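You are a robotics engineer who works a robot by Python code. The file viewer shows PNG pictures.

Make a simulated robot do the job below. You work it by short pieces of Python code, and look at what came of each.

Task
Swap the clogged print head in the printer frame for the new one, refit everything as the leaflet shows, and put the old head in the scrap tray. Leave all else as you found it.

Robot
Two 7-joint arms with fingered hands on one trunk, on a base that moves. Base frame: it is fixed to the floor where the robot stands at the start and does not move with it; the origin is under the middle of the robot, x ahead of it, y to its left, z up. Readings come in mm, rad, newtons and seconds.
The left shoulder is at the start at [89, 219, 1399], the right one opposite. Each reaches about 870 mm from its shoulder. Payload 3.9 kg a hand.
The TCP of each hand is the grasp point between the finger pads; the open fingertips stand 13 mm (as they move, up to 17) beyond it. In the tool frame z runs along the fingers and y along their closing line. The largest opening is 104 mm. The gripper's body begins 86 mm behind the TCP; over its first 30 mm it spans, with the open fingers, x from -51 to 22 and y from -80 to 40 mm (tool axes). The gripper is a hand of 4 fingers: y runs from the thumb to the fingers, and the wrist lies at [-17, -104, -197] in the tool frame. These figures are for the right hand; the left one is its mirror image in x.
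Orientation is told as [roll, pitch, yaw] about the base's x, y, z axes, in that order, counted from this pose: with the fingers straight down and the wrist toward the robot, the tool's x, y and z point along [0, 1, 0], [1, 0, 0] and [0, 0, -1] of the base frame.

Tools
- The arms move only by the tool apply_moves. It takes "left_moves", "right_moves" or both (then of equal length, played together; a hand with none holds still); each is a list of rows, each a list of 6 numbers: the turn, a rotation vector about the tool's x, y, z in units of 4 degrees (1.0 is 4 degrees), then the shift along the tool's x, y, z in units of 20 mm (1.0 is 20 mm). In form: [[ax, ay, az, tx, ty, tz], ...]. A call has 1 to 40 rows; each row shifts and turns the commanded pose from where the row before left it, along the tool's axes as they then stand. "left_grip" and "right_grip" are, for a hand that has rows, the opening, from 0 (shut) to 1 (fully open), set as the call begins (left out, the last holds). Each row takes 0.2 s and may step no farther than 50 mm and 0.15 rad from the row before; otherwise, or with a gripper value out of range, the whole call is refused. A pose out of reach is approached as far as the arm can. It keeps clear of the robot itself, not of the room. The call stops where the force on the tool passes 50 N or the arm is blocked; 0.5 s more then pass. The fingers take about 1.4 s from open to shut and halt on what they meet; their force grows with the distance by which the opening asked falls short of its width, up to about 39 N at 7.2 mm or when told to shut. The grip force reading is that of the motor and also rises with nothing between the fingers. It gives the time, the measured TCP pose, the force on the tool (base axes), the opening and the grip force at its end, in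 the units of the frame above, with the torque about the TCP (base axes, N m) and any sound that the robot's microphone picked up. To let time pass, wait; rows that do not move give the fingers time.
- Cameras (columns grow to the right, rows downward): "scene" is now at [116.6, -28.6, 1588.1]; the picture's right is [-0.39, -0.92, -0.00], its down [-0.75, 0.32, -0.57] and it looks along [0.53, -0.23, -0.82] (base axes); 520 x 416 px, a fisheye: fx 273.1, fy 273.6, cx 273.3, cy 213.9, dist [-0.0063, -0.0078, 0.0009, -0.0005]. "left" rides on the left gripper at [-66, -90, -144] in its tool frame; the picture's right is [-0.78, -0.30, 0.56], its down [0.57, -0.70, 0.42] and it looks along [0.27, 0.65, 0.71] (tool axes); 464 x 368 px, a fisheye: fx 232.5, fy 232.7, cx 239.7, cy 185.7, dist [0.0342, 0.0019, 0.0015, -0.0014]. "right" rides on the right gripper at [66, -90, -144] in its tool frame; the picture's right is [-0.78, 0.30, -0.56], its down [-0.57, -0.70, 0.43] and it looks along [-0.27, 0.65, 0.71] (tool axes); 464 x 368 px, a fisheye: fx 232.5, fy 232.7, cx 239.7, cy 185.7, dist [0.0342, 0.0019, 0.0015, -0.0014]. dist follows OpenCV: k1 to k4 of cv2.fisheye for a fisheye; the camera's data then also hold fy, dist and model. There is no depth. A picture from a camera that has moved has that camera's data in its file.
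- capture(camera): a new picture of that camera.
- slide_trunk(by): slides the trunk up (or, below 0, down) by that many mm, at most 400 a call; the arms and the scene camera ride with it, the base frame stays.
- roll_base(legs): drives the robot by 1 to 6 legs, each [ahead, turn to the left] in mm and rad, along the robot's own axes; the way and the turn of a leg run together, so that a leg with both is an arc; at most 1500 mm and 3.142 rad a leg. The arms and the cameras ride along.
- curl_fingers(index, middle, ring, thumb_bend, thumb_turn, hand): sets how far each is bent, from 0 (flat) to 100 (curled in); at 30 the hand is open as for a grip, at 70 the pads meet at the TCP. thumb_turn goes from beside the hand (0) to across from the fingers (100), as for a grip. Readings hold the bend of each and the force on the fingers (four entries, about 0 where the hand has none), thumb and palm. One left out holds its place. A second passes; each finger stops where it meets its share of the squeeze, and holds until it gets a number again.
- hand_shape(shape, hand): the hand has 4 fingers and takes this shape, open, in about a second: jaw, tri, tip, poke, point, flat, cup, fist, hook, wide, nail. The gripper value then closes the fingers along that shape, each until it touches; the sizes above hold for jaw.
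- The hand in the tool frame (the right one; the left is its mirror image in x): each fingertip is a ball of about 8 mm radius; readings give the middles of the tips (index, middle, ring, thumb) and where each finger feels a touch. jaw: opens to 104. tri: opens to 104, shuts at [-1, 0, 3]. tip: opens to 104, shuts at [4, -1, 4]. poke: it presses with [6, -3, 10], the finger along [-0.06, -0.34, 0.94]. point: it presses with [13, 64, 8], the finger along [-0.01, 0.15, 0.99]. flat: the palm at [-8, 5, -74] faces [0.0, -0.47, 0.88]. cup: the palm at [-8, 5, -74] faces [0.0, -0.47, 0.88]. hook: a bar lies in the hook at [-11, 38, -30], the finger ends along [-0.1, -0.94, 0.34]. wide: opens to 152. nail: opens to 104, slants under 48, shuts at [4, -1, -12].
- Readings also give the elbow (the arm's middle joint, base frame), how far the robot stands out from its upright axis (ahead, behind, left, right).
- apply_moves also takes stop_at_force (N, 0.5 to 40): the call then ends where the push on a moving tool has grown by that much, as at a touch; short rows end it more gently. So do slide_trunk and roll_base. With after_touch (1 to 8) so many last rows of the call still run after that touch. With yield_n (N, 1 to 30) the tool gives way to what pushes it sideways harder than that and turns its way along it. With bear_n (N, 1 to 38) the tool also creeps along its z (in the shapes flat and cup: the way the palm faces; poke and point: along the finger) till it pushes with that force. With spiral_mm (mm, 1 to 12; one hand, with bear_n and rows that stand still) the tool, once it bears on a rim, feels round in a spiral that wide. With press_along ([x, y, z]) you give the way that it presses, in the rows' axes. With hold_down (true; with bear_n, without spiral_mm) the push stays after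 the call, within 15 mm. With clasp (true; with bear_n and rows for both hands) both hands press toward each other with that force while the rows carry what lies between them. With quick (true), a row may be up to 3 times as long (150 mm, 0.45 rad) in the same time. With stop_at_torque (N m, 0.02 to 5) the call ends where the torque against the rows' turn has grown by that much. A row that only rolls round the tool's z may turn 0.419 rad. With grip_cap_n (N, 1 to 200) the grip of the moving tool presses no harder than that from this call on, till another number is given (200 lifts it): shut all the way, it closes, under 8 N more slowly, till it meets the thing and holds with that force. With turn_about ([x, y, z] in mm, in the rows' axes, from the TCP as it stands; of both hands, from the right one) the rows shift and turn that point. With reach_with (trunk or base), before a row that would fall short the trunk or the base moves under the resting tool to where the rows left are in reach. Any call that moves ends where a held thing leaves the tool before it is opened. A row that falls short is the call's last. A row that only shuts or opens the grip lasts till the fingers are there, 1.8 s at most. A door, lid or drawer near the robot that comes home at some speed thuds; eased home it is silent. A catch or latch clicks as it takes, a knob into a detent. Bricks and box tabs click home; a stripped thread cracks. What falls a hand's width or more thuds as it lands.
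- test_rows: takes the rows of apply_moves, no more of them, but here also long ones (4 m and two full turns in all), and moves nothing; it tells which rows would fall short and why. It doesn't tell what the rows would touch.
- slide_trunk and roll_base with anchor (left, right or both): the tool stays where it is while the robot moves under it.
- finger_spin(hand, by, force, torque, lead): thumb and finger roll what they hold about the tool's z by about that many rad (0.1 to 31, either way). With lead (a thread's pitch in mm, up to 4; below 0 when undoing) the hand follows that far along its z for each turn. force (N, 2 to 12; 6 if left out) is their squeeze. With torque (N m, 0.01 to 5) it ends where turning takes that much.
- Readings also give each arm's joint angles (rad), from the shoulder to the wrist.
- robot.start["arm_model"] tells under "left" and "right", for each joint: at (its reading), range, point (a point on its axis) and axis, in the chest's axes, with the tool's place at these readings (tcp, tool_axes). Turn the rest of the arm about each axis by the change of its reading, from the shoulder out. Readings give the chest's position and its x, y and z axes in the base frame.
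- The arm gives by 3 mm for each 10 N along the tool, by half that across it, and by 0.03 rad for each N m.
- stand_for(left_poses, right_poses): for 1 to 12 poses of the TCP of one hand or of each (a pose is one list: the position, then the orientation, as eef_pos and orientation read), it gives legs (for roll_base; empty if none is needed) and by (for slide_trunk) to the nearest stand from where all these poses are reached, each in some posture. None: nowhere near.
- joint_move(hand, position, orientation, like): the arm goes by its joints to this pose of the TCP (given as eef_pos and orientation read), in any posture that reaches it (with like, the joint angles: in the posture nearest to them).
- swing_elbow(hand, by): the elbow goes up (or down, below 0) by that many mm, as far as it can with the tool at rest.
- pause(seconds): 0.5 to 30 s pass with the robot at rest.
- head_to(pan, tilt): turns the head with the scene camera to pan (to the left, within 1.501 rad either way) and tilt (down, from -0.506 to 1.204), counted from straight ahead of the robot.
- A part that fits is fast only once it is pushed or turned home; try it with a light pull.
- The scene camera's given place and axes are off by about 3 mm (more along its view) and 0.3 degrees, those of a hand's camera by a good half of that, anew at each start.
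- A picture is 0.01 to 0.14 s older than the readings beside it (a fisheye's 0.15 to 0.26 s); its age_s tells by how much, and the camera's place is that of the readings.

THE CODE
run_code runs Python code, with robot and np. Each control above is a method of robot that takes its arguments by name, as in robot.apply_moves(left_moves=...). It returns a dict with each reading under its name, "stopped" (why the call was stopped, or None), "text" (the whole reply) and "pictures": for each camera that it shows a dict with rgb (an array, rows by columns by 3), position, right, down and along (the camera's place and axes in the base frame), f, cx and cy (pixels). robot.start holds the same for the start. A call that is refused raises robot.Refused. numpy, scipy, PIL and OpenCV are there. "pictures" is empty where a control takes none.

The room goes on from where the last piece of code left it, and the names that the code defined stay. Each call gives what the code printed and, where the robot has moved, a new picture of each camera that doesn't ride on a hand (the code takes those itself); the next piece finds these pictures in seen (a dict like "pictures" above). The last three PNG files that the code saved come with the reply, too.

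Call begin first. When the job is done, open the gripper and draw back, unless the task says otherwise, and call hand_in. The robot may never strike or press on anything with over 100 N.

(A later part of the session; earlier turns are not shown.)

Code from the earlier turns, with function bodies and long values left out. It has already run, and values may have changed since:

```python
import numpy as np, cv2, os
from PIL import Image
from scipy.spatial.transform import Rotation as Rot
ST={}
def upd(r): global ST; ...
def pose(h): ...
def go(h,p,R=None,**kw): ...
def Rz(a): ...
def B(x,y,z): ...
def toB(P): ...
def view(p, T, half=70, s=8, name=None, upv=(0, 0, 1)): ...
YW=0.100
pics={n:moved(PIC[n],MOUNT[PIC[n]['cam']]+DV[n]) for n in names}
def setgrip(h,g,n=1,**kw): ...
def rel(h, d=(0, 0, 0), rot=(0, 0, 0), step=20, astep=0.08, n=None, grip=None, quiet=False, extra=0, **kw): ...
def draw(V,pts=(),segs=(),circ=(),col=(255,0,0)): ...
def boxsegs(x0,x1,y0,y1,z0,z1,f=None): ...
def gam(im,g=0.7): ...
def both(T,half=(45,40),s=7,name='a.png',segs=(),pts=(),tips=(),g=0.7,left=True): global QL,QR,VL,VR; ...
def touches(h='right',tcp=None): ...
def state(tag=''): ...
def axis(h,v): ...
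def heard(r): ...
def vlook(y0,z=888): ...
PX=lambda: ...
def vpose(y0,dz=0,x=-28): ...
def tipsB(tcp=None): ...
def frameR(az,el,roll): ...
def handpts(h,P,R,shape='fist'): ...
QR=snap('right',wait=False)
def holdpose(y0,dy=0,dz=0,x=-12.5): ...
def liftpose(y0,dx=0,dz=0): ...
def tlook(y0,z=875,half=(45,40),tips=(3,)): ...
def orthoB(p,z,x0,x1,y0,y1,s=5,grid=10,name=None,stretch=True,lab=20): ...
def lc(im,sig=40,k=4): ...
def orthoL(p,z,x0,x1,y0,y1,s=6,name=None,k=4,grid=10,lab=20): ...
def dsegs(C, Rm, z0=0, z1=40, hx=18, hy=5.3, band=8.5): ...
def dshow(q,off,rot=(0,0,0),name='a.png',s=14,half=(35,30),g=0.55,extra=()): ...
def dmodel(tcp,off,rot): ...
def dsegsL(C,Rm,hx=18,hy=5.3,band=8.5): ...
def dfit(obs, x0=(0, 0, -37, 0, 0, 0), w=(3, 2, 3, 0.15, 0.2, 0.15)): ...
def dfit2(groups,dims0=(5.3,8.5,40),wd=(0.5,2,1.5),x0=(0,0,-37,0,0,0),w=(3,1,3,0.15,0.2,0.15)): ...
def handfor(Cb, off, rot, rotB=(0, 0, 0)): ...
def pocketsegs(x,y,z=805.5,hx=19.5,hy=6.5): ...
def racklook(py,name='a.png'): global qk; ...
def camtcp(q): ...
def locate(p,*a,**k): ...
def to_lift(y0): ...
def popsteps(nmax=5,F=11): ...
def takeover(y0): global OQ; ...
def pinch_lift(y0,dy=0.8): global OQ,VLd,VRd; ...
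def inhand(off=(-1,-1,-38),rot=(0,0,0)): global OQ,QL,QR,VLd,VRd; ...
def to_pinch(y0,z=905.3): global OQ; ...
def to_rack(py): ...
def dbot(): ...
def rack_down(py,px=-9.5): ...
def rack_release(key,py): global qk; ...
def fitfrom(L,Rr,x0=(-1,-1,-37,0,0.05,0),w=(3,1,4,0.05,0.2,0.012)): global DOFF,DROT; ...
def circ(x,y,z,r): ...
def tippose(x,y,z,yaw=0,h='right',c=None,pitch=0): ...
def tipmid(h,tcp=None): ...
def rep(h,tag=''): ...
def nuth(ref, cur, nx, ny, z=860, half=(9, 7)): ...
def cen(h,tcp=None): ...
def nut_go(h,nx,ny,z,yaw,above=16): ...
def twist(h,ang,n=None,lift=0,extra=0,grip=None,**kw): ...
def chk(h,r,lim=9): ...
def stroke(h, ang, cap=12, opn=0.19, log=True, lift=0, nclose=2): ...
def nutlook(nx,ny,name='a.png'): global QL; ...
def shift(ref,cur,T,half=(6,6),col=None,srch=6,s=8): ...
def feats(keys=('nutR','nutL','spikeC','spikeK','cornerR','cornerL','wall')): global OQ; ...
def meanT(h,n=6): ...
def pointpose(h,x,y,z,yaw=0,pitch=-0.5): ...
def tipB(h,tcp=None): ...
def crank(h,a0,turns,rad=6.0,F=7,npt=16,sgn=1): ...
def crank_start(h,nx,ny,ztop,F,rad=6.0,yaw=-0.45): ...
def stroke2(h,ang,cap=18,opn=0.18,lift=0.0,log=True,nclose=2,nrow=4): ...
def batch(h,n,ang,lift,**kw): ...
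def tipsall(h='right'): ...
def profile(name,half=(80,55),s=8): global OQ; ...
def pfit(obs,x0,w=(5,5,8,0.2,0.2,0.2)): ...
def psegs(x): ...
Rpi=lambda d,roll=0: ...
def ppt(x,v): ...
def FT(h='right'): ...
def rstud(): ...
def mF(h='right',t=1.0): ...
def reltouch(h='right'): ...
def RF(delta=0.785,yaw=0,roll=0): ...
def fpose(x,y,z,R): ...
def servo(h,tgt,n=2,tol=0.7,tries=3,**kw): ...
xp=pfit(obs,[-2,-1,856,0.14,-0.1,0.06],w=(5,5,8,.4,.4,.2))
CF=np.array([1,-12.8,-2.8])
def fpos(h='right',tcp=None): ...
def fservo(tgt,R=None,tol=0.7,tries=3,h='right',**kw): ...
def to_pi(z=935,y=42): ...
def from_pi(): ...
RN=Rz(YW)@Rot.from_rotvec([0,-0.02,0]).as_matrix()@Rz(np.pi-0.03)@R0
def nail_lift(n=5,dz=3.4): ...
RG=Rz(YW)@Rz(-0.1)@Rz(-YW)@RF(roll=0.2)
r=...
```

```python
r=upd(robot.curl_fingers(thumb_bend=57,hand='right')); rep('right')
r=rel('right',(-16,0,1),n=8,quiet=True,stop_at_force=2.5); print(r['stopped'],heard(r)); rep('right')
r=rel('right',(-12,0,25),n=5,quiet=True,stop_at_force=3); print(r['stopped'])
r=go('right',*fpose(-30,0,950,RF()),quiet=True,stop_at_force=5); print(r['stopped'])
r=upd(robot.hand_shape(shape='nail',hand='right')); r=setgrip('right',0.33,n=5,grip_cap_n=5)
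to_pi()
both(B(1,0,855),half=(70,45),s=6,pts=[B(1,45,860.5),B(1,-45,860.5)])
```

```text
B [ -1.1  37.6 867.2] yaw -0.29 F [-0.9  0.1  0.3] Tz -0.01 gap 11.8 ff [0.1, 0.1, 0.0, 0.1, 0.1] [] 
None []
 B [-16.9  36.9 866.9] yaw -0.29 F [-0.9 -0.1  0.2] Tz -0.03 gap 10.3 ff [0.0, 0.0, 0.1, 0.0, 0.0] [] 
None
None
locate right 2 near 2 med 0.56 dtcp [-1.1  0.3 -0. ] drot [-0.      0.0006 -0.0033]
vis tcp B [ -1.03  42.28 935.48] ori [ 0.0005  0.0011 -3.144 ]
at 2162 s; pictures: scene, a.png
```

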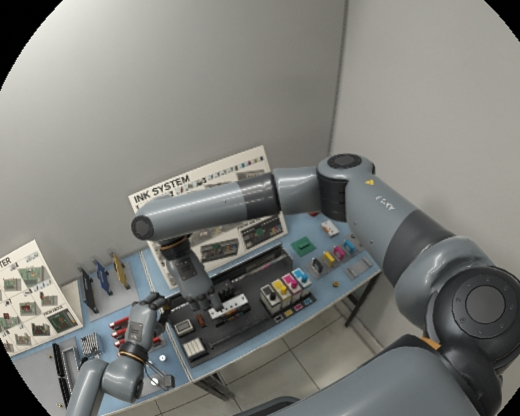

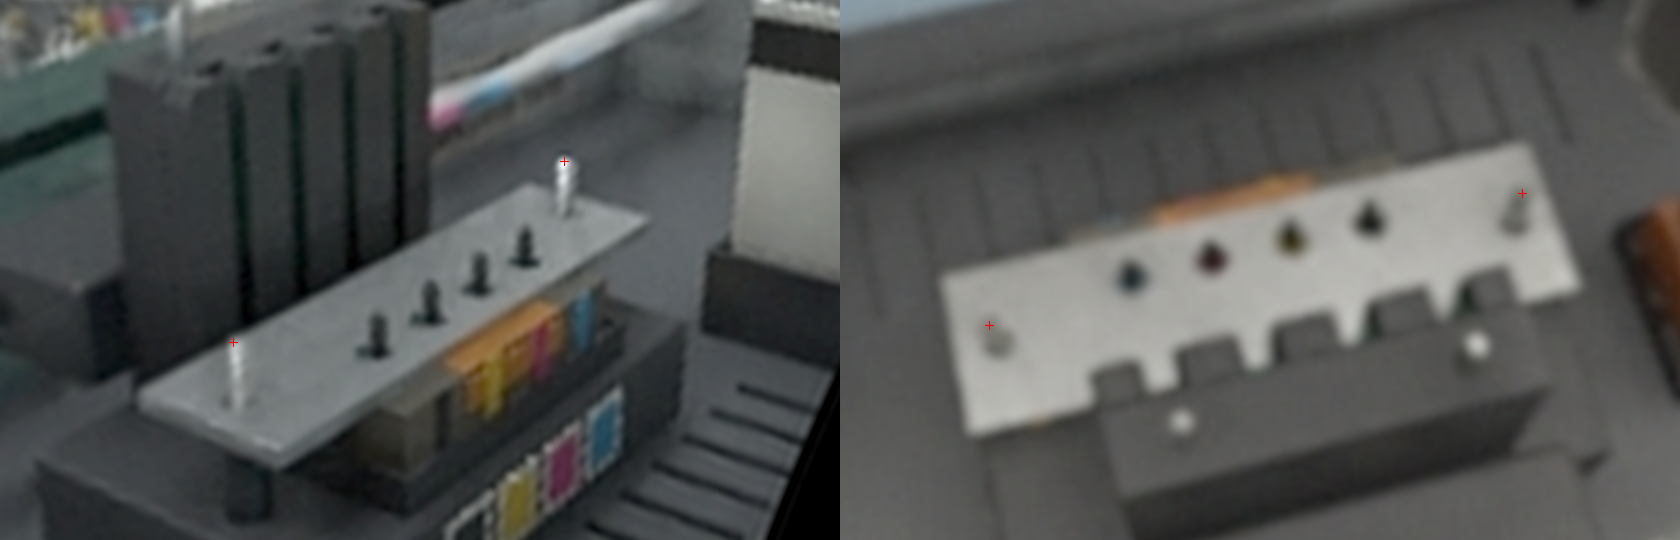

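```python
r=go('right',B(0.8,47.5,860),RN,step=15,quiet=True,stop_at_force=3); print(r['stopped'])
servo('right',(0.8,47.5,839.3),stop_at_force=2); print(tipsall())
r=setgrip('right',0.0,n=8,grip_cap_n=5); rep('right'); print(touches(),reltouch())
r=setgrip('right',0.0,n=3,grip_cap_n=8); rep('right'); print(touches(),reltouch())
okk=nail_lift(); print(okk,touches())
if okk:
    r=rel('right',(-0.5,-0.3,3),n=3,extra=1,quiet=True); rep('right'); print(touches())
    for i in range(4):
        r=rel('right',(-2,-0.15,0),rot=(0,0,0.01),n=2,extra=1,quiet=True,stop_at_force=2); rep('right'); F=mF(t=0.5); print(F.round(1),touches())
        if r['stopped'] or F[0]>0.7: break
both(B(1,10,855),half=(70,45),s=6,pts=[B(1,45,860.5),B(1,-45,860.5)])
```

```text
None
 B [  0.9  48.8 838.8] yaw -3.17 F [0.3 0.8 0.3] Tz -0.02 gap 34.4 ff [0.1, 0.0, 0.0, 0.0, 0.0] [] 
[[-23.8, 40.4, 850.3], [4.8, 59.1, 885.1], [7.6, 78.0, 892.4], [25.7, 48.6, 852.8]]
 B [  0.7  48.6 840.6] yaw -3.17 F [1.5 0.5 2.8] Tz -0.05 gap 23.2 ff [5.7, 0.0, 0.0, 0.0, 7.9] [] 
[[-11.4, 39.8, 849.7], None, None, [15.3, 47.9, 848.8]] [[-0.1, -5.0, 3.3], None, None, [-0.8, 6.6, 5.0]]
 B [  0.7  48.6 840.6] yaw -3.17 F [ 0.2 -0.3  3.3] Tz -0.07 gap 23.2 ff [5.7, 0.0, 0.0, 0.1, 7.7] [] 
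[[-12.2, 39.7, 849.3], None, None, [16.0, 48.1, 848.2]] [[0.1, -4.2, 3.7], None, None, [-1.1, 5.9, 5.6]]
 B [  0.2  47.8 842.5] yaw -3.17 F [0.  0.  0.1] Tz 0.0 gap 22.8 ff [5.6, 0.1, 0.0, 0.0, 7.3] [] 
None [[-1.8, -3.5, 4.5], None, None, [-0.7, 6.6, 6.6]]
 B [ -0.5  47.  845.5] yaw -3.17 F [ 1.2 -0.4  0.6] Tz -0.07 gap 22.9 ff [5.7, 0.0, 0.0, 0.0, 7.0] [] 
None [[-1.7, -4.4, 5.3], None, None, [-0.6, 6.4, 6.4]]
 B [  1.5  47.6 848.2] yaw -3.17 F [-0.8  0.7 -0.6] Tz -0.04 gap 22.8 ff [7.4, 0.0, 0.0, 0.0, 6.1] [] 
None [[0.1, -4.1, 6.0], None, None, [-1.3, 5.7, 6.8]]
 B [ -0.2  47.5 852.3] yaw -3.18 F [-0.2  2.2 -1.1] Tz -0.04 gap 22.5 ff [8.1, 0.1, 0.1, 0.1, 6.6] [] 
None [[0.6, -4.8, 5.3], None, None, [-1.7, 5.5, 6.2]]
 B [  0.5  46.8 856.4] yaw -3.18 F [ 0.5 -0.  -1.1] Tz 0.0 gap 22.4 ff [8.6, 0.0, 0.0, 0.1, 6.0] [] 
None [[0.4, -4.4, 5.4], None, None, [0.2, 5.9, 5.8]]
True [[-12.2, 37.2, 862.9], None, None, [15.4, 46.1, 864.1]]
 B [ -0.4  47.3 857.7] yaw -3.18 F [-0.7  0.2 -0.3] Tz 0.0 gap 22.4 ff [9.2, 0.0, 0.0, 0.1, 6.2] [] 
[[-12.9, 36.8, 863.3], None, None, [14.6, 46.3, 865.0]]
 B [ -2.9  46.2 857.7] yaw -3.17 F [-0.2 -1.  -1. ] Tz -0.03 gap 22.5 ff [9.1, 0.1, 0.0, 0.0, 6.3] [] 
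[ 0.   0.3 -0.6] [[-15.5, 36.0, 863.5], None, None, [12.7, 46.6, 865.6]]
 B [ -4.4  47.3 858.5] yaw -3.15 F [ 0.6 -0.1 -0.8] Tz -0.03 gap 22.5 ff [9.2, 0.1, 0.0, 0.0, 6.4] [] 
[-0.   0.2 -0.1] [[-17.1, 37.3, 865.0], None, None, [10.4, 47.5, 865.7]]
 B [ -5.   46.1 857.5] yaw -3.14 F [ 0.9  0.3 -0.3] Tz 0.06 gap 22.0 ff [9.3, 0.0, 0.0, 0.0, 6.9] [] 
[ 0.6 -0.4 -0.3] [[-16.3, 35.1, 863.9], None, None, [9.4, 46.9, 865.6]]
 B [ -7.6  47.2 859.3] yaw -3.13 F [-0.5 -1.   0.6] Tz -0.03 gap 20.5 ff [12.3, 0.1, 0.1, 0.0, 7.7] [] 
[-0.1  0.2  0.4] [[-21.0, 37.6, 864.6], None, None, [6.2, 52.2, 865.4]]
locate right 2 near 2 med 0.9 dtcp [-0.9 -0.2  0.1] drot [-0.0004 -0.0003 -0.0028]
vis tcp B [ -8.51  46.96 859.59] ori [-0.066   0.0151 -3.1347]
at 2184 s; pictures: scene, a.png
```

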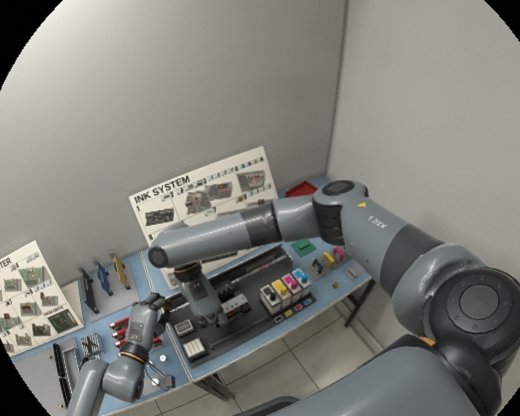

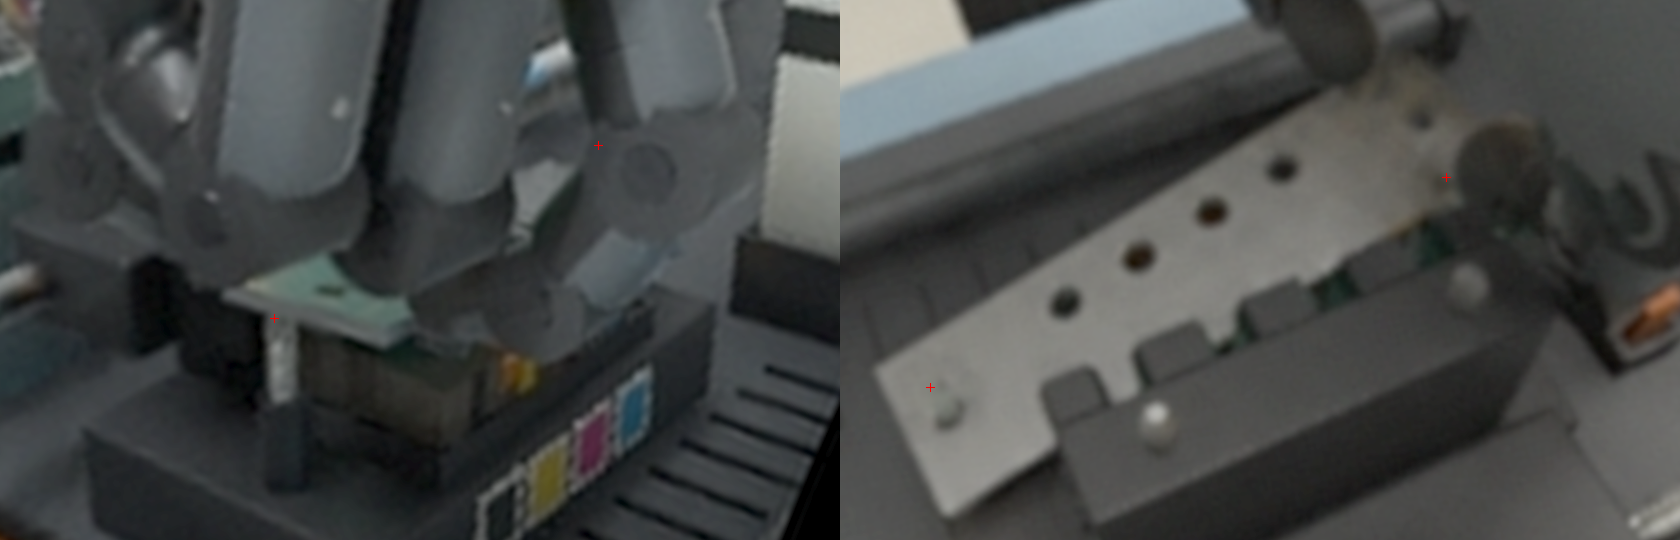

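```python
for i in range(4):
    r=rel('right',(0,0,-1.3),n=2,extra=1,quiet=True); rep('right'); F=mF(t=0.5); print(F.round(1),touches())
    if F[2]>1.0 and toB(pose('right')[0])[2]<857: break
r=setgrip('right',0.33,n=4,grip_cap_n=3); rep('right'); print(heard(r),tipsall()[::3])
r=rel('right',(0,0,30),step=8,quiet=True,stop_at_force=3); rep('right')
r=go('right',B(-5,40,935),Rpi(0),quiet=True,stop_at_force=4)
both(B(1,0,855),half=(70,45),s=6,pts=[B(1,45,860.5),B(1,-45,860.5)],segs=psegs(xp)[0])
```

```text
B [ -9.1  46.  856.2] yaw -3.13 F [0.1 0.5 1.1] Tz -0.06 gap 20.2 ff [12.2, 0.0, 0.0, 0.0, 9.0] [] 
[ 0.  -0.3  1.2] [[-22.6, 36.6, 861.8], None, None, [4.0, 49.6, 862.9]]
 B [ -9.   46.1 855.9] yaw -3.13 F [-0.6  0.1 -0.3] Tz 0.01 gap 35.1 ff [0.0, 0.0, 0.0, 0.1, 0.1] [] 
[] [[-33.4, 36.2, 866.4], [17.8, 45.0, 870.1]]
 B [ -8.9  46.6 886.9] yaw -3.13 F [0.2 0.2 0.5] Tz 0.02 gap 35.3 ff [0.1, 0.0, 0.0, 0.0, 0.0] [] 
locate right 2 near 2 med 0.55 dtcp [-1.5 -0.8  0.6] drot [-0.0017  0.0009 -0.0039]
vis tcp B [ -5.4   40.75 936.38] ori [ 0.0047 -0.0019 -3.1431]
at 2191 s; pictures: scene, a.png
```

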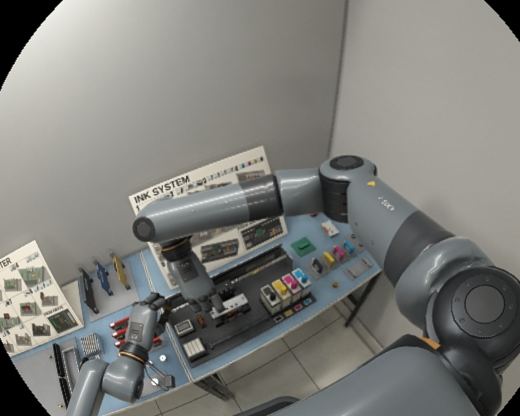

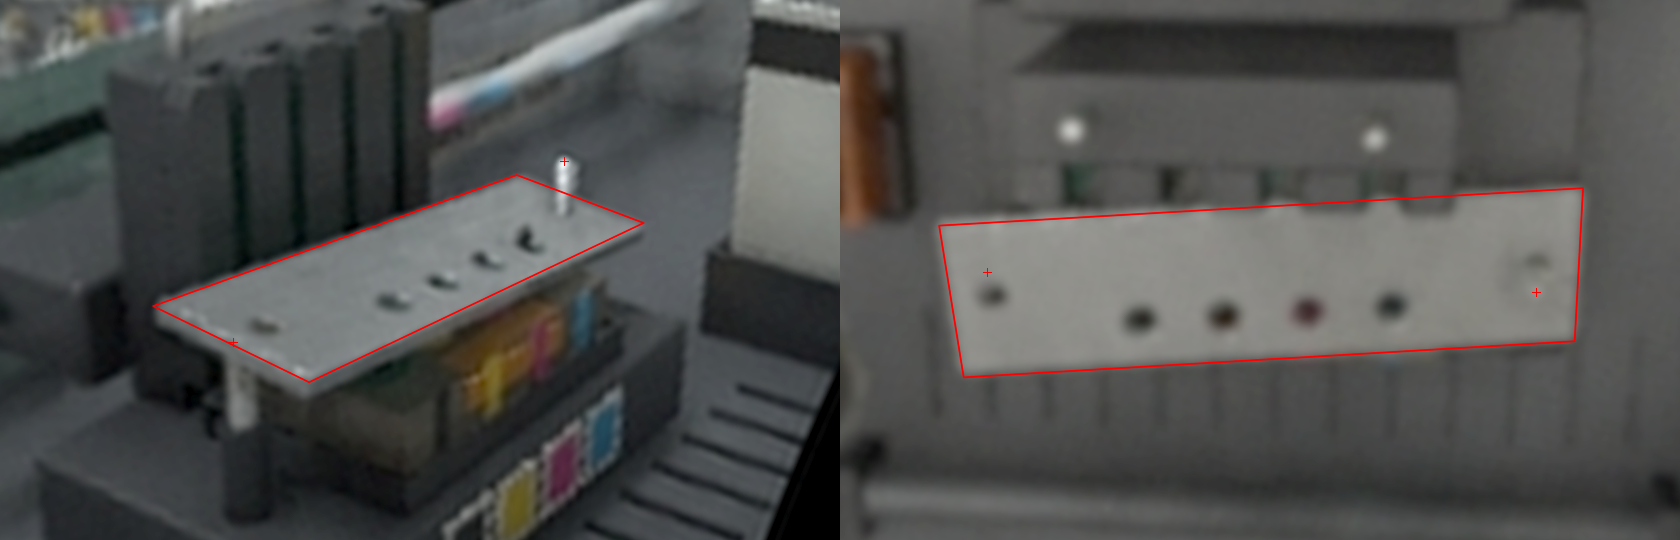

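```python
from_pi()
r=upd(robot.hand_shape(shape='tri',hand='right')); r=setgrip('right',0.3,n=3,grip_cap_n=10)
r=upd(robot.curl_fingers(index=79.5,middle=78.3,thumb_bend=54,hand='right'))
r=go('right',B(-18,37,900),RG,quiet=True,stop_at_force=3); print(r['stopped'],ST['right_fingertips'])
r=upd(robot.curl_fingers(thumb_bend=72,hand='right')); print(ST['right_fingertips'],ST['right_finger forces'],ST['right_bend'],ST['right_gripper_force'])
r=upd(robot.pause(seconds=1.5)); print(ST['right_fingertips'],ST['right_finger forces'])
r=upd(robot.apply_moves(right_moves=[[0]*6]*5,grip_cap_n=18)); print(ST['right_fingertips'],ST['right_finger forces'],ST['right_touch'])
P,R=both(pose('right')[0]+pose('right')[1]@CF,half=(40,30),s=10)
r=upd(robot.apply_moves(right_moves=[[0]*6]*2,grip_cap_n=10))
r=upd(robot.curl_fingers(thumb_bend=54,hand='right')); print(ST['right_fingertips'],ST['right_finger forces'])
```

```text
None [[6.7, -9.7, -11.5], [-11.0, -5.5, -11.2], [-29.4, -7.2, -55.1], [-1.1, -31.1, 3.1]]
[[5.9, -6.6, -10.4], [-11.0, -5.5, -11.2], [-29.4, -7.2, -55.1], [0.5, -15.7, 3.7]] [0.0, 0.0, 0.0, 0.0, 0.1, 0.0] [78.0, 78.0, 95.0, 70.0, 100.0] 0.0
[[5.8, -5.5, -9.3], [-11.0, -5.5, -11.2], [-29.4, -7.2, -55.1], [1.4, -15.4, 3.9]] [0.0, 0.1, 0.0, 0.0, 0.0, 0.1]
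[[5.8, -5.5, -9.3], [-11.0, -5.5, -11.2], [-29.4, -7.2, -55.1], [1.4, -15.4, 3.9]] [0.1, 0.0, 0.1, 0.0, 0.0, 0.0] [[8.9, 13.5, -6.4], None, None, [-4.0, -13.2, -6.3]]
locate right 27 near 2 med 0.15 dtcp [ 0.3 -1.3 -0.4] drot [ 0.0022 -0.0007 -0.0043]
vis tcp B [-18.74  36.97 900.35] ori [ 0.2832 -0.7685 -0.301 ]
[[5.1, -8.7, -11.0], [-11.0, -5.5, -11.2], [-29.4, -7.2, -55.1], [-1.4, -29.6, 4.2]] [0.0, 0.0, 0.0, 0.0, 0.0, 0.0]
at 2214 s; pictures: scene, a.png
```

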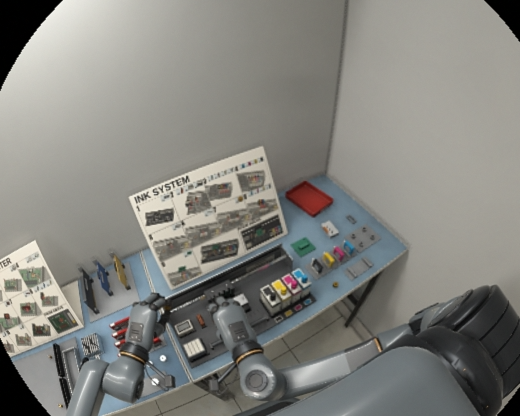

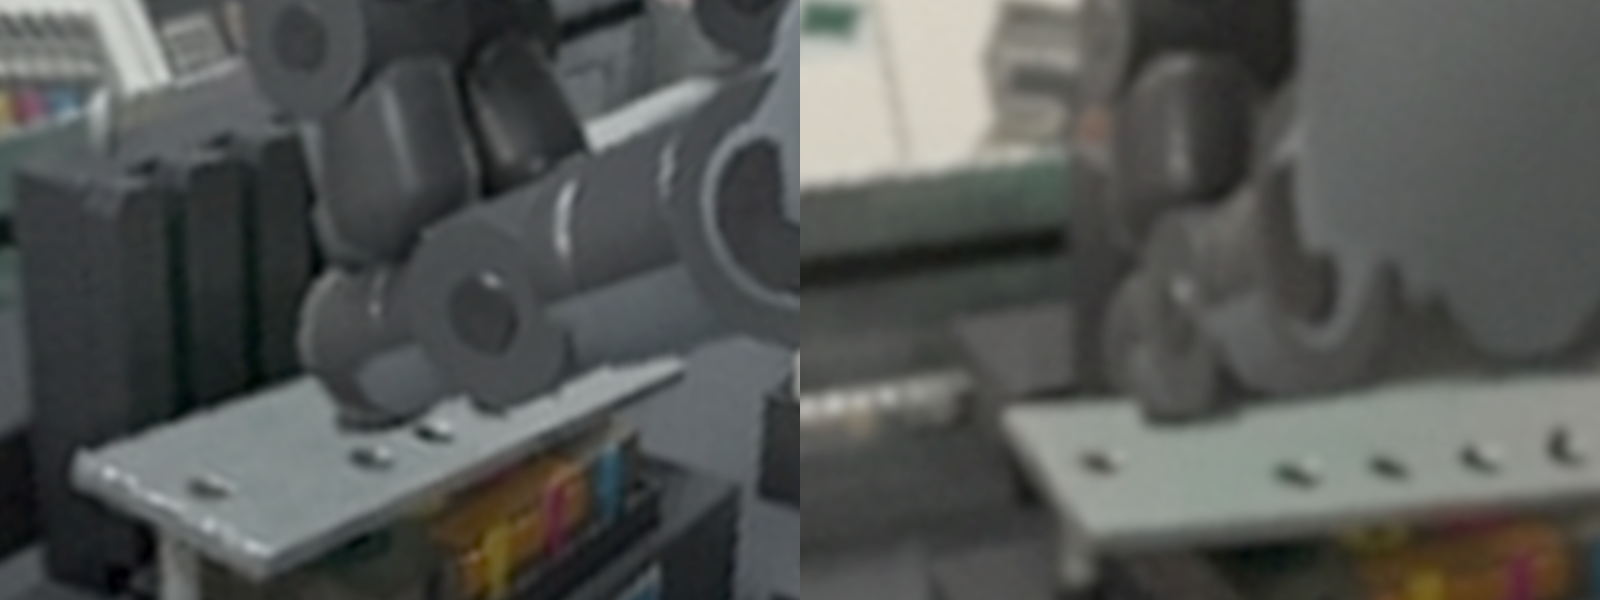

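```python
r=go('right',B(-16,36,878),RG,quiet=True,stop_at_force=3); print(r['stopped'])
servo('right',(-14,35.8,870),stop_at_force=1.5)
z=toB(pose('right')[0]); r=rel('right',(0.8-z[0],35.8-z[1],870-z[2]),n=10,extra=1,quiet=True,stop_at_force=1.5); print(r['stopped']); rep('right'); print(tipsall())
P,R=both(B(-12,35,856),half=(40,30),s=10,tips=(0,1,3),segs=psegs(xp)[0])
```

```text
None
 B [-14.4  36.4 870.1] yaw -0.29 F [-0.7  0.4  0.1] Tz -0.01 gap 12.6 ff [0.1, 0.1, 0.1, 0.0, 0.0] [] 
None
 B [  1.4  35.7 869.5] yaw -0.29 F [ 0.7  0.7 -0.3] Tz -0.02 gap 12.6 ff [0.1, 0.0, 0.0, 0.0, 0.0] [] 
[[-12.0, 41.7, 872.1], [-11.5, 25.3, 871.2], [-46.0, 4.5, 896.7], [-17.3, 41.8, 844.8]]
locate right 28 near 4 med 0.14 dtcp [ 0.2 -2.8 -0.4] drot [ 0.0034 -0.0011 -0.0047]
vis tcp B [  3.12  34.8  870.79] ori [ 0.2831 -0.7683 -0.3007]
tips B [[-10.3, 40.9, 873.4], [-9.8, 24.5, 872.5], [-15.5, 41.1, 846.1]]
at 2221 s; pictures: scene, a.png
```

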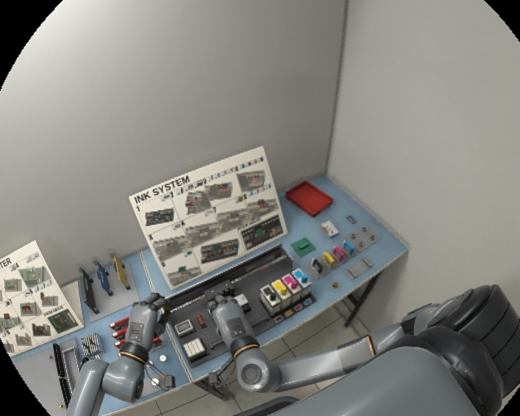

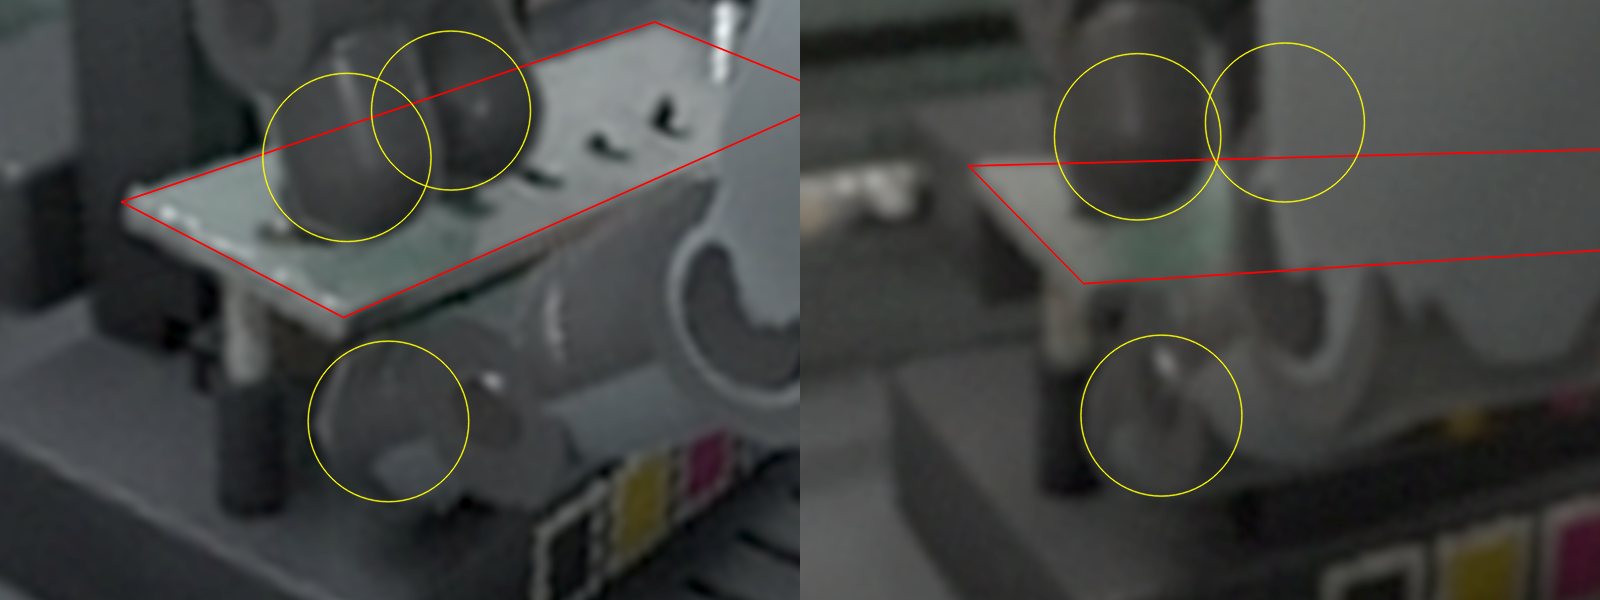

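```python
r=rel('right',(-0.8,0,-2.6),n=3,extra=1,quiet=True,stop_at_force=1.5); print(r['stopped']); rep('right'); print(tipsall())
r=upd(robot.curl_fingers(thumb_bend=74,hand='right')); rep('right'); print(tipsall(),touches(),ST['right_fingertips'],ST['right_bend'])
P,R=both(B(-12,35,856),half=(40,30),s=10,segs=psegs(xp)[0])
```

```text
None
 B [  1.1  35.  868. ] yaw -0.29 F [-0.6 -0.1 -0.6] Tz 0.0 gap 12.6 ff [0.0, 0.1, 0.1, 0.1, 0.0] [] 
[[-12.3, 41.0, 870.6], [-11.8, 24.6, 869.7], [-46.2, 3.8, 895.2], [-17.6, 41.1, 843.3]]
 B [  0.8  35.5 868. ] yaw -0.29 F [0.2 0.9 1. ] Tz -0.02 gap 4.6 ff [7.0, 0.0, 0.0, 0.0, 7.2] [] 
[[-10.8, 43.2, 871.0], [-12.1, 25.1, 869.7], [-46.6, 4.4, 895.2], [-10.1, 41.0, 851.6]] [[-9.7, 39.4, 861.7], None, None, [-11.5, 40.3, 860.4]] [[7.0, -7.5, -9.8], [-11.0, -5.5, -11.2], [-29.4, -7.2, -55.1], [1.0, -20.0, 3.9]] [78.0, 78.0, 95.0, 67.0, 100.0]
locate right 28 near 3 med 0.16 dtcp [ 0.  -1.4  0. ] drot [ 0.002  -0.0034 -0.0021]
vis tcp B [  2.06  34.48 867.67] ori [ 0.2838 -0.7692 -0.3002]
at 2224 s; pictures: scene, a.png
```

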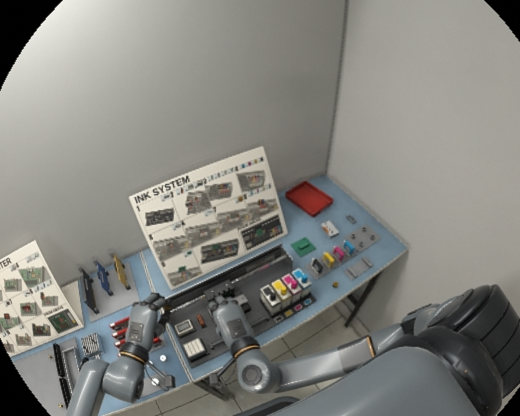

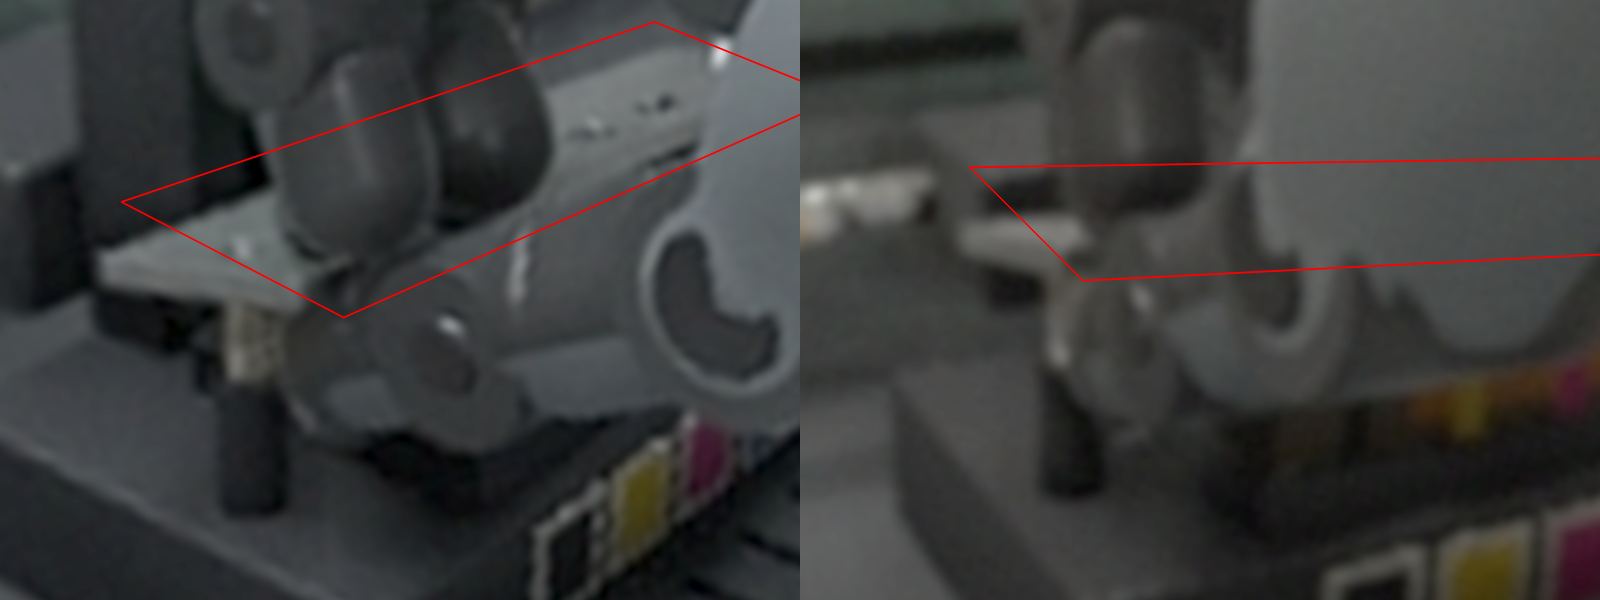

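```python
for i in range(3):
    F,T=FT()
    r=rel('right',(np.clip(0.3*F[0],-0.5,0.5),np.clip(0.3*F[1],-0.5,0.5),1.2),rot=(-0.015,-0.03,0),n=2,extra=1,quiet=True); rep('right'); print(r['stopped'],reltouch(),ST['right_fingertips'][::3])
    if r['stopped'] or ST['right_finger forces'][4]<3: break
P,R=both(B(1,0,858),half=(70,45),s=6,pts=[B(1,45,860.5),B(1,-45,860.5)])
```

```text
B [  0.6  35.9 868.6] yaw -0.3 F [-0.6  0.8 -0.3] Tz -0.03 gap 4.5 ff [6.7, 0.0, 0.1, 0.0, 7.0] [] 
None [[-2.6, -5.1, 6.1], None, None, [0.8, 2.3, -7.5]] [[5.4, -7.2, -9.9], [1.1, -18.2, 4.2]]
 B [  1.5  36.6 870.7] yaw -0.29 F [-0.4 -0.3 -1.4] Tz 0.02 gap 4.4 ff [6.4, 0.0, 0.1, 0.0, 6.8] [] 
None [[-1.3, -4.4, 6.8], None, None, [0.9, 3.0, -5.9]] [[5.4, -7.2, -9.9], [1.1, -18.2, 4.2]]
 B [  0.5  35.2 871.2] yaw -0.28 F [-1.4  1.  -1.1] Tz -0.02 gap 4.4 ff [6.2, 0.1, 0.0, 0.0, 6.9] [] 
None [[0.4, -4.9, 8.0], None, None, [0.5, 4.2, -4.9]] [[5.4, -7.2, -9.9], [1.1, -18.2, 4.2]]
locate right 26 near 2 med 0.16 dtcp [ 0.2 -1.5 -0.6] drot [ 0.004  -0.0015 -0.002 ]
vis tcp B [  1.69  34.92 871.8 ] ori [ 0.2567 -0.8617 -0.2834]
at 2226 s; pictures: scene, a.png
```

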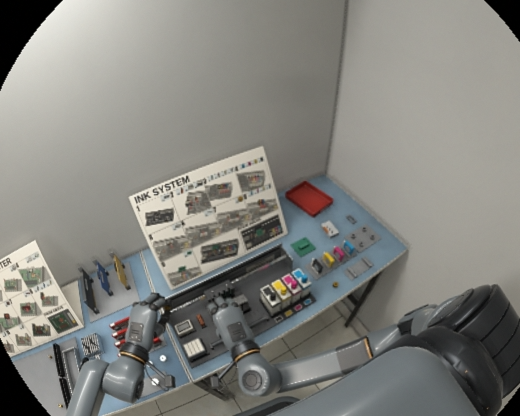

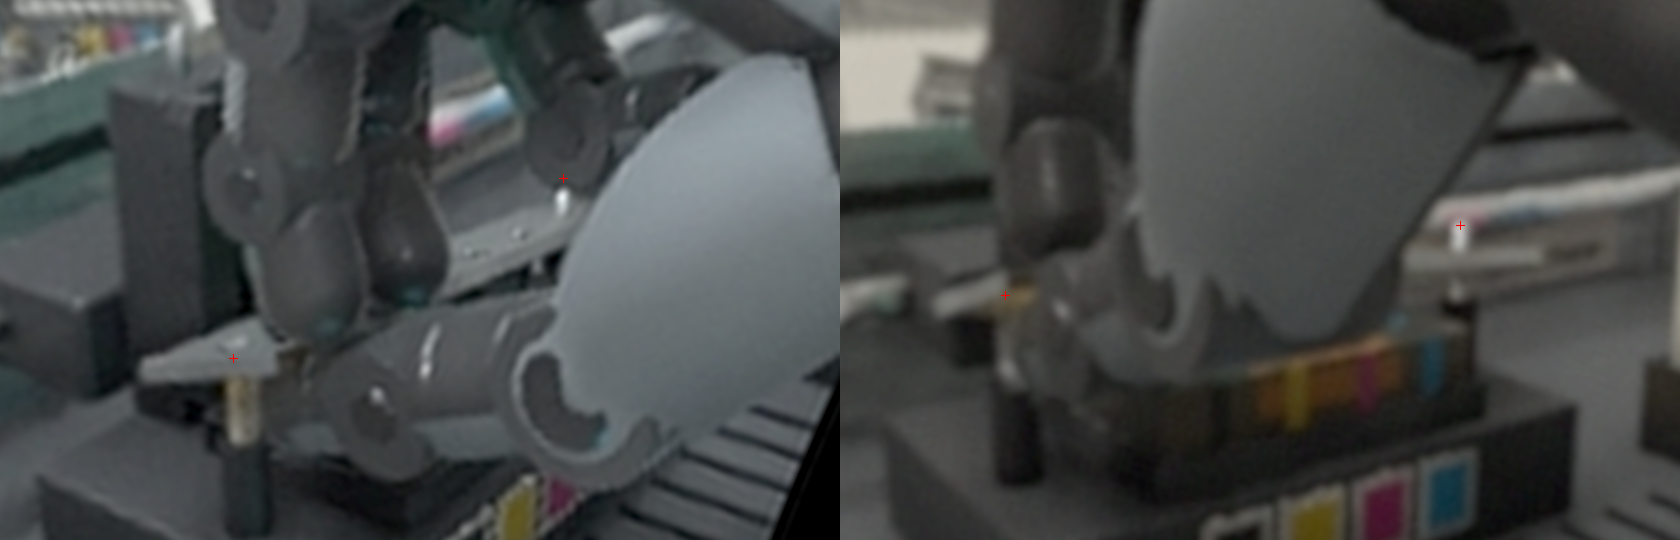

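```python
def pivot(h,C,rot,d=(0,0,0),**kw):
    P,R=pose(h); Q=Rot.from_rotvec(np.array(rot,float)).as_matrix(); p=toB(P); C=np.array(C,float)
    return rel(h,C+Q@(p-C)-p+np.array(d,float),rot=rot,quiet=True,**kw)
for i in range(3):
    F,T=FT()
    r=pivot('right',(1,40,860+i),(0,-0.07,0),(np.clip(0.3*F[0],-0.5,0.5),np.clip(0.3*F[1],-0.5,0.5),1.5),n=3,extra=1,stop_at_force=3); rep('right'); print(r['stopped'],reltouch(),ST['right_fingertips'][::3])
    if r['stopped'] or ST['right_finger forces'][4]<3: break
P,R=both(B(1,0,858),half=(70,45),s=6,pts=[B(1,45,860.5),B(1,-45,860.5)])
```

```text
B [ -1.5  35.2 872.2] yaw -0.3 F [ 0.1  0.3 -0.8] Tz -0.05 gap 4.3 ff [6.1, 0.0, 0.1, 0.0, 6.9] [] 
None [[1.8, -5.3, 8.0], None, None, [1.4, 4.4, -4.9]] [[5.4, -7.2, -9.9], [1.1, -18.2, 4.2]]
 B [ -1.5  35.  873.7] yaw -0.33 F [-0.9  0.6 -0.4] Tz -0.04 gap 4.3 ff [6.1, 0.0, 0.1, 0.1, 6.9] [] 
None [[1.8, -4.7, 7.1], None, None, [0.8, 4.0, -5.3]] [[5.4, -7.2, -9.9], [1.1, -18.2, 4.2]]
 B [ -2.7  34.7 874.4] yaw -0.38 F [-0.4 -0.1  0.6] Tz -0.04 gap 4.3 ff [6.1, 0.0, 0.1, 0.0, 6.7] [] 
None [[1.0, -4.7, 6.9], None, None, [1.1, 3.7, -5.5]] [[5.4, -7.2, -9.9], [1.1, -18.2, 4.2]]
locate right 24 near 1 med 0.2 dtcp [ 1.4 -0.4  0.5] drot [ 0.005  -0.0004 -0.0041]
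vis tcp B [ -1.85  35.22 876.14] ori [ 0.3837 -1.0597 -0.3926]
at 2230 s; pictures: scene, a.png
```

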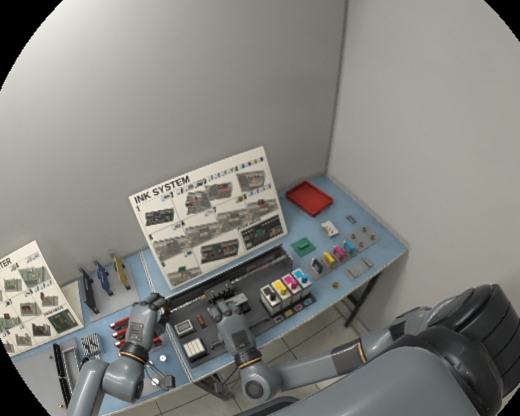

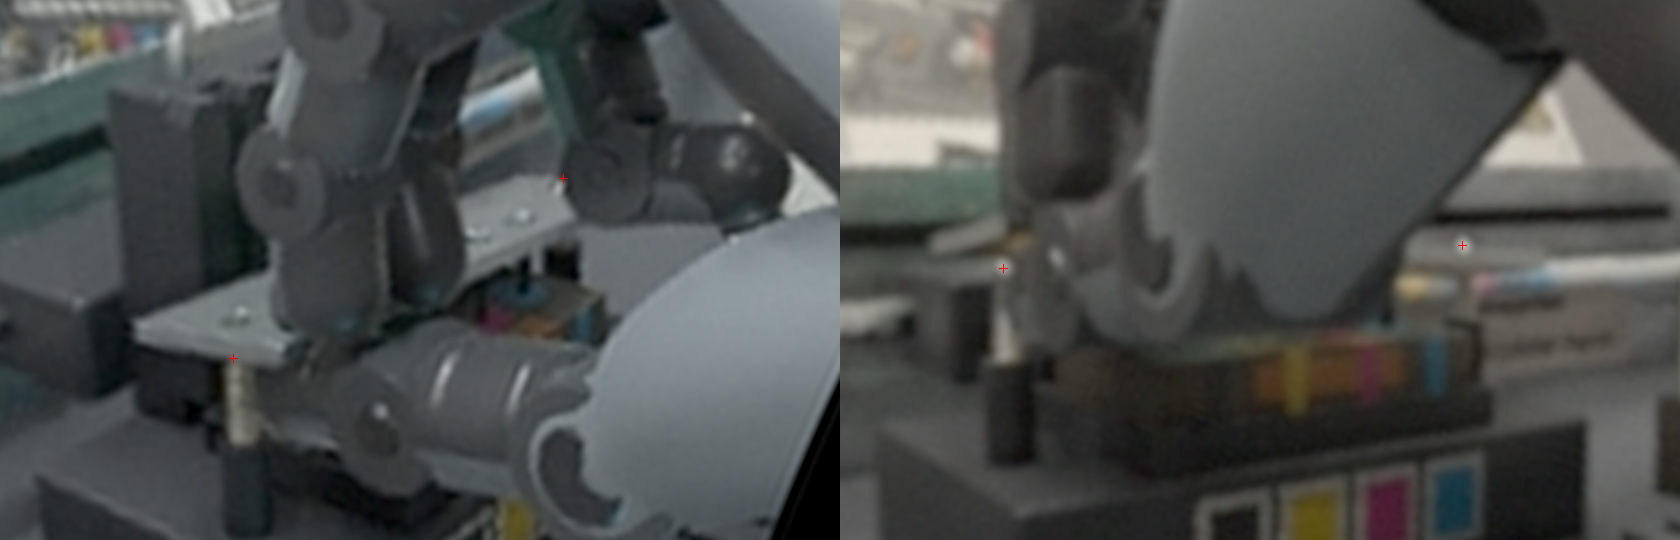

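```python
for i in range(2):
    r=rel('right',(0,0,3),rot=(-0.01,0,0),n=3,extra=1,quiet=True,stop_at_force=3); rep('right'); print(r['stopped'],reltouch(),ST['right_fingertips'][::3])
    if r['stopped'] or ST['right_finger forces'][4]<3: break
P,R=both(B(1,0,862),half=(70,45),s=6,pts=[B(1,45,860.5),B(1,-45,860.5)])
```

```text
B [ -2.2  35.9 878.1] yaw -0.36 F [-0.7 -0.2 -0.6] Tz 0.0 gap 4.3 ff [6.0, 0.0, 0.0, 0.0, 6.9] [] 
None [[0.6, -4.9, 7.5], None, None, [0.7, 4.1, -4.2]] [[5.4, -7.2, -9.9], [1.1, -18.2, 4.2]]
 B [ -2.   35.7 880.4] yaw -0.35 F [ 0.5 -0.4 -0.6] Tz -0.03 gap 4.3 ff [6.1, 0.1, 0.0, 0.0, 6.7] [] 
None [[0.9, -4.6, 7.4], None, None, [0.8, 4.2, -4.9]] [[5.4, -7.2, -9.9], [1.1, -18.2, 4.2]]
locate right 22 near 1 med 0.18 dtcp [ 0.4 -1.6  0.5] drot [ 0.0043 -0.002  -0.0026]
vis tcp B [ -1.02  35.13 882.24] ori [ 0.3463 -1.0659 -0.3583]
at 2233 s; pictures: scene, a.png
```

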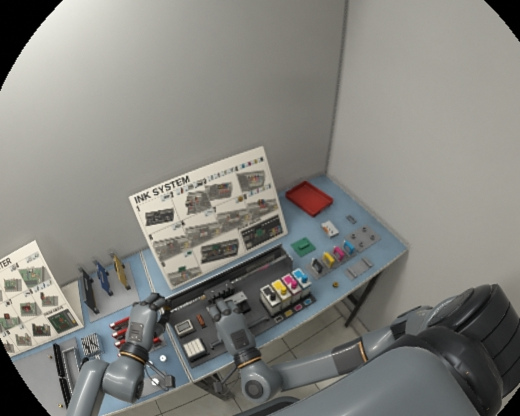

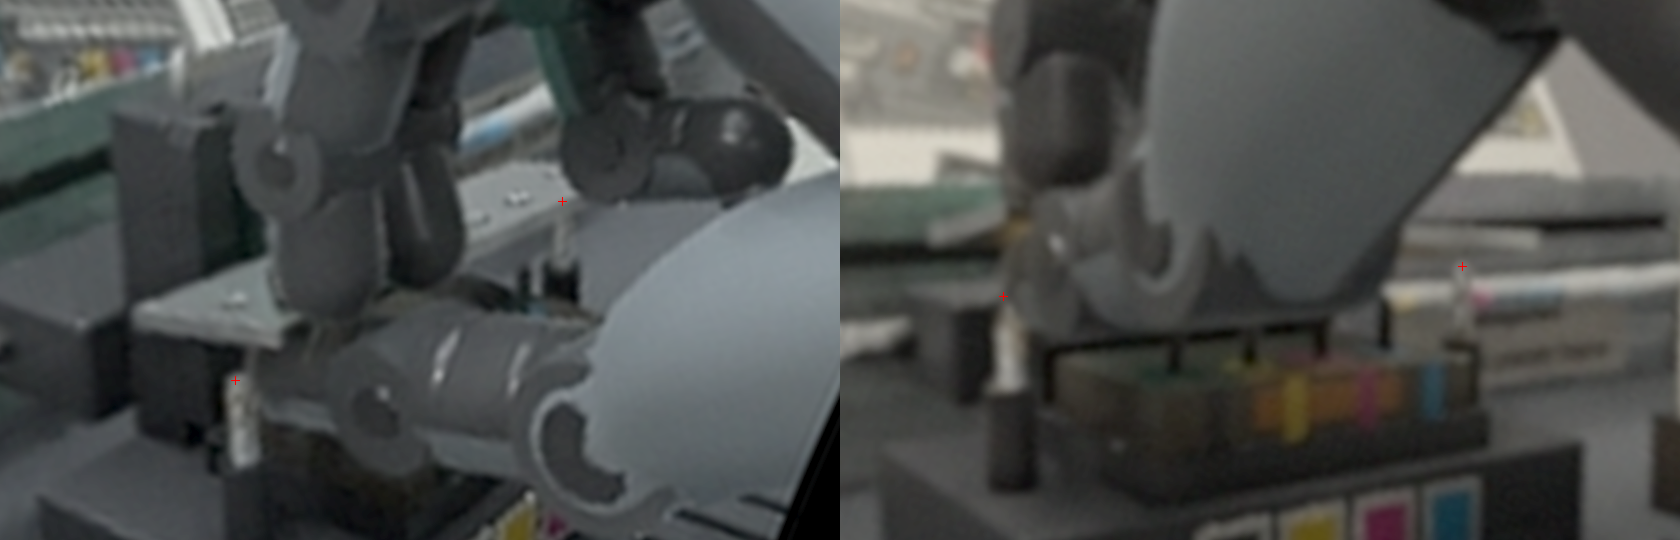

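```python
obs=[(VL,{'BL':(134,307),'FL':(283,327),'hL':(236,299),'sC':(517,198),'sM':(473,217),'BR':(517,163)}),
     (VR,{'BL':(88,232),'FR':(700,229)})]
xq=pfit(obs,[1,-1,868,0.03,0.12,0.0],w=(4,2,4,.2,.3,.1))
print([ppt(xq,v).tolist() for v in [(-14.2,39,-2),(0,45,-2),(0,-45,-2)]],touches(tcp=(P,R)))
def inh(x,tcp):
    P,R=tcp; C=B(*x[:3]);Rm=Rz(YW)@Rot.from_rotvec(x[3:]).as_matrix(); return R.T@(C-P),R.T@Rm
POFF,PROT=inh(xq,(P,R)); print(POFF,PROT.round(2))
HOLD0=dict(tcp=(P,R),kin=pose('right'),x=xq.copy())
pics['plate_lifted_R']=QR; pics['plate_lifted_L']=QL
q=pics['rack_full']; print(toB(q['position']))
V=view(q,B(-30,-340,825),(130,90),6); draw(V,segs=boxsegs(-27,9,-290.3,-280.7,844.5,844.5)+boxsegs(-27,9,-332.3,-322.7,844.5,844.5)); Image.fromarray(gam(V['im'])).save('a.png')
```

```text
plate [  1.98  -1.39 868.98] [0.069 0.189 0.028] res [-0.2  0.4 -0.4 -0.4  0.3  0.6 -0.   0.3 -0.1  0.3 -0.5 -0.2  0.5 -0.7  0.5 -0.2]
[[-13.2, 37.1, 872.5], [0.7, 43.6, 870.2], [2.6, -46.1, 863.8]] [[-8.6, 42.7, 873.9], None, None, [-7.9, 39.9, 870.7]]
[-37.99598959  -4.04895215   7.63795348] [[ 0.05  0.99  0.11]
 [ 0.28 -0.12  0.95]
 [ 0.96 -0.02 -0.28]]
[ -64.66737897 -502.06093099 1138.49575666]
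at 2233 s; pictures: a.png
```

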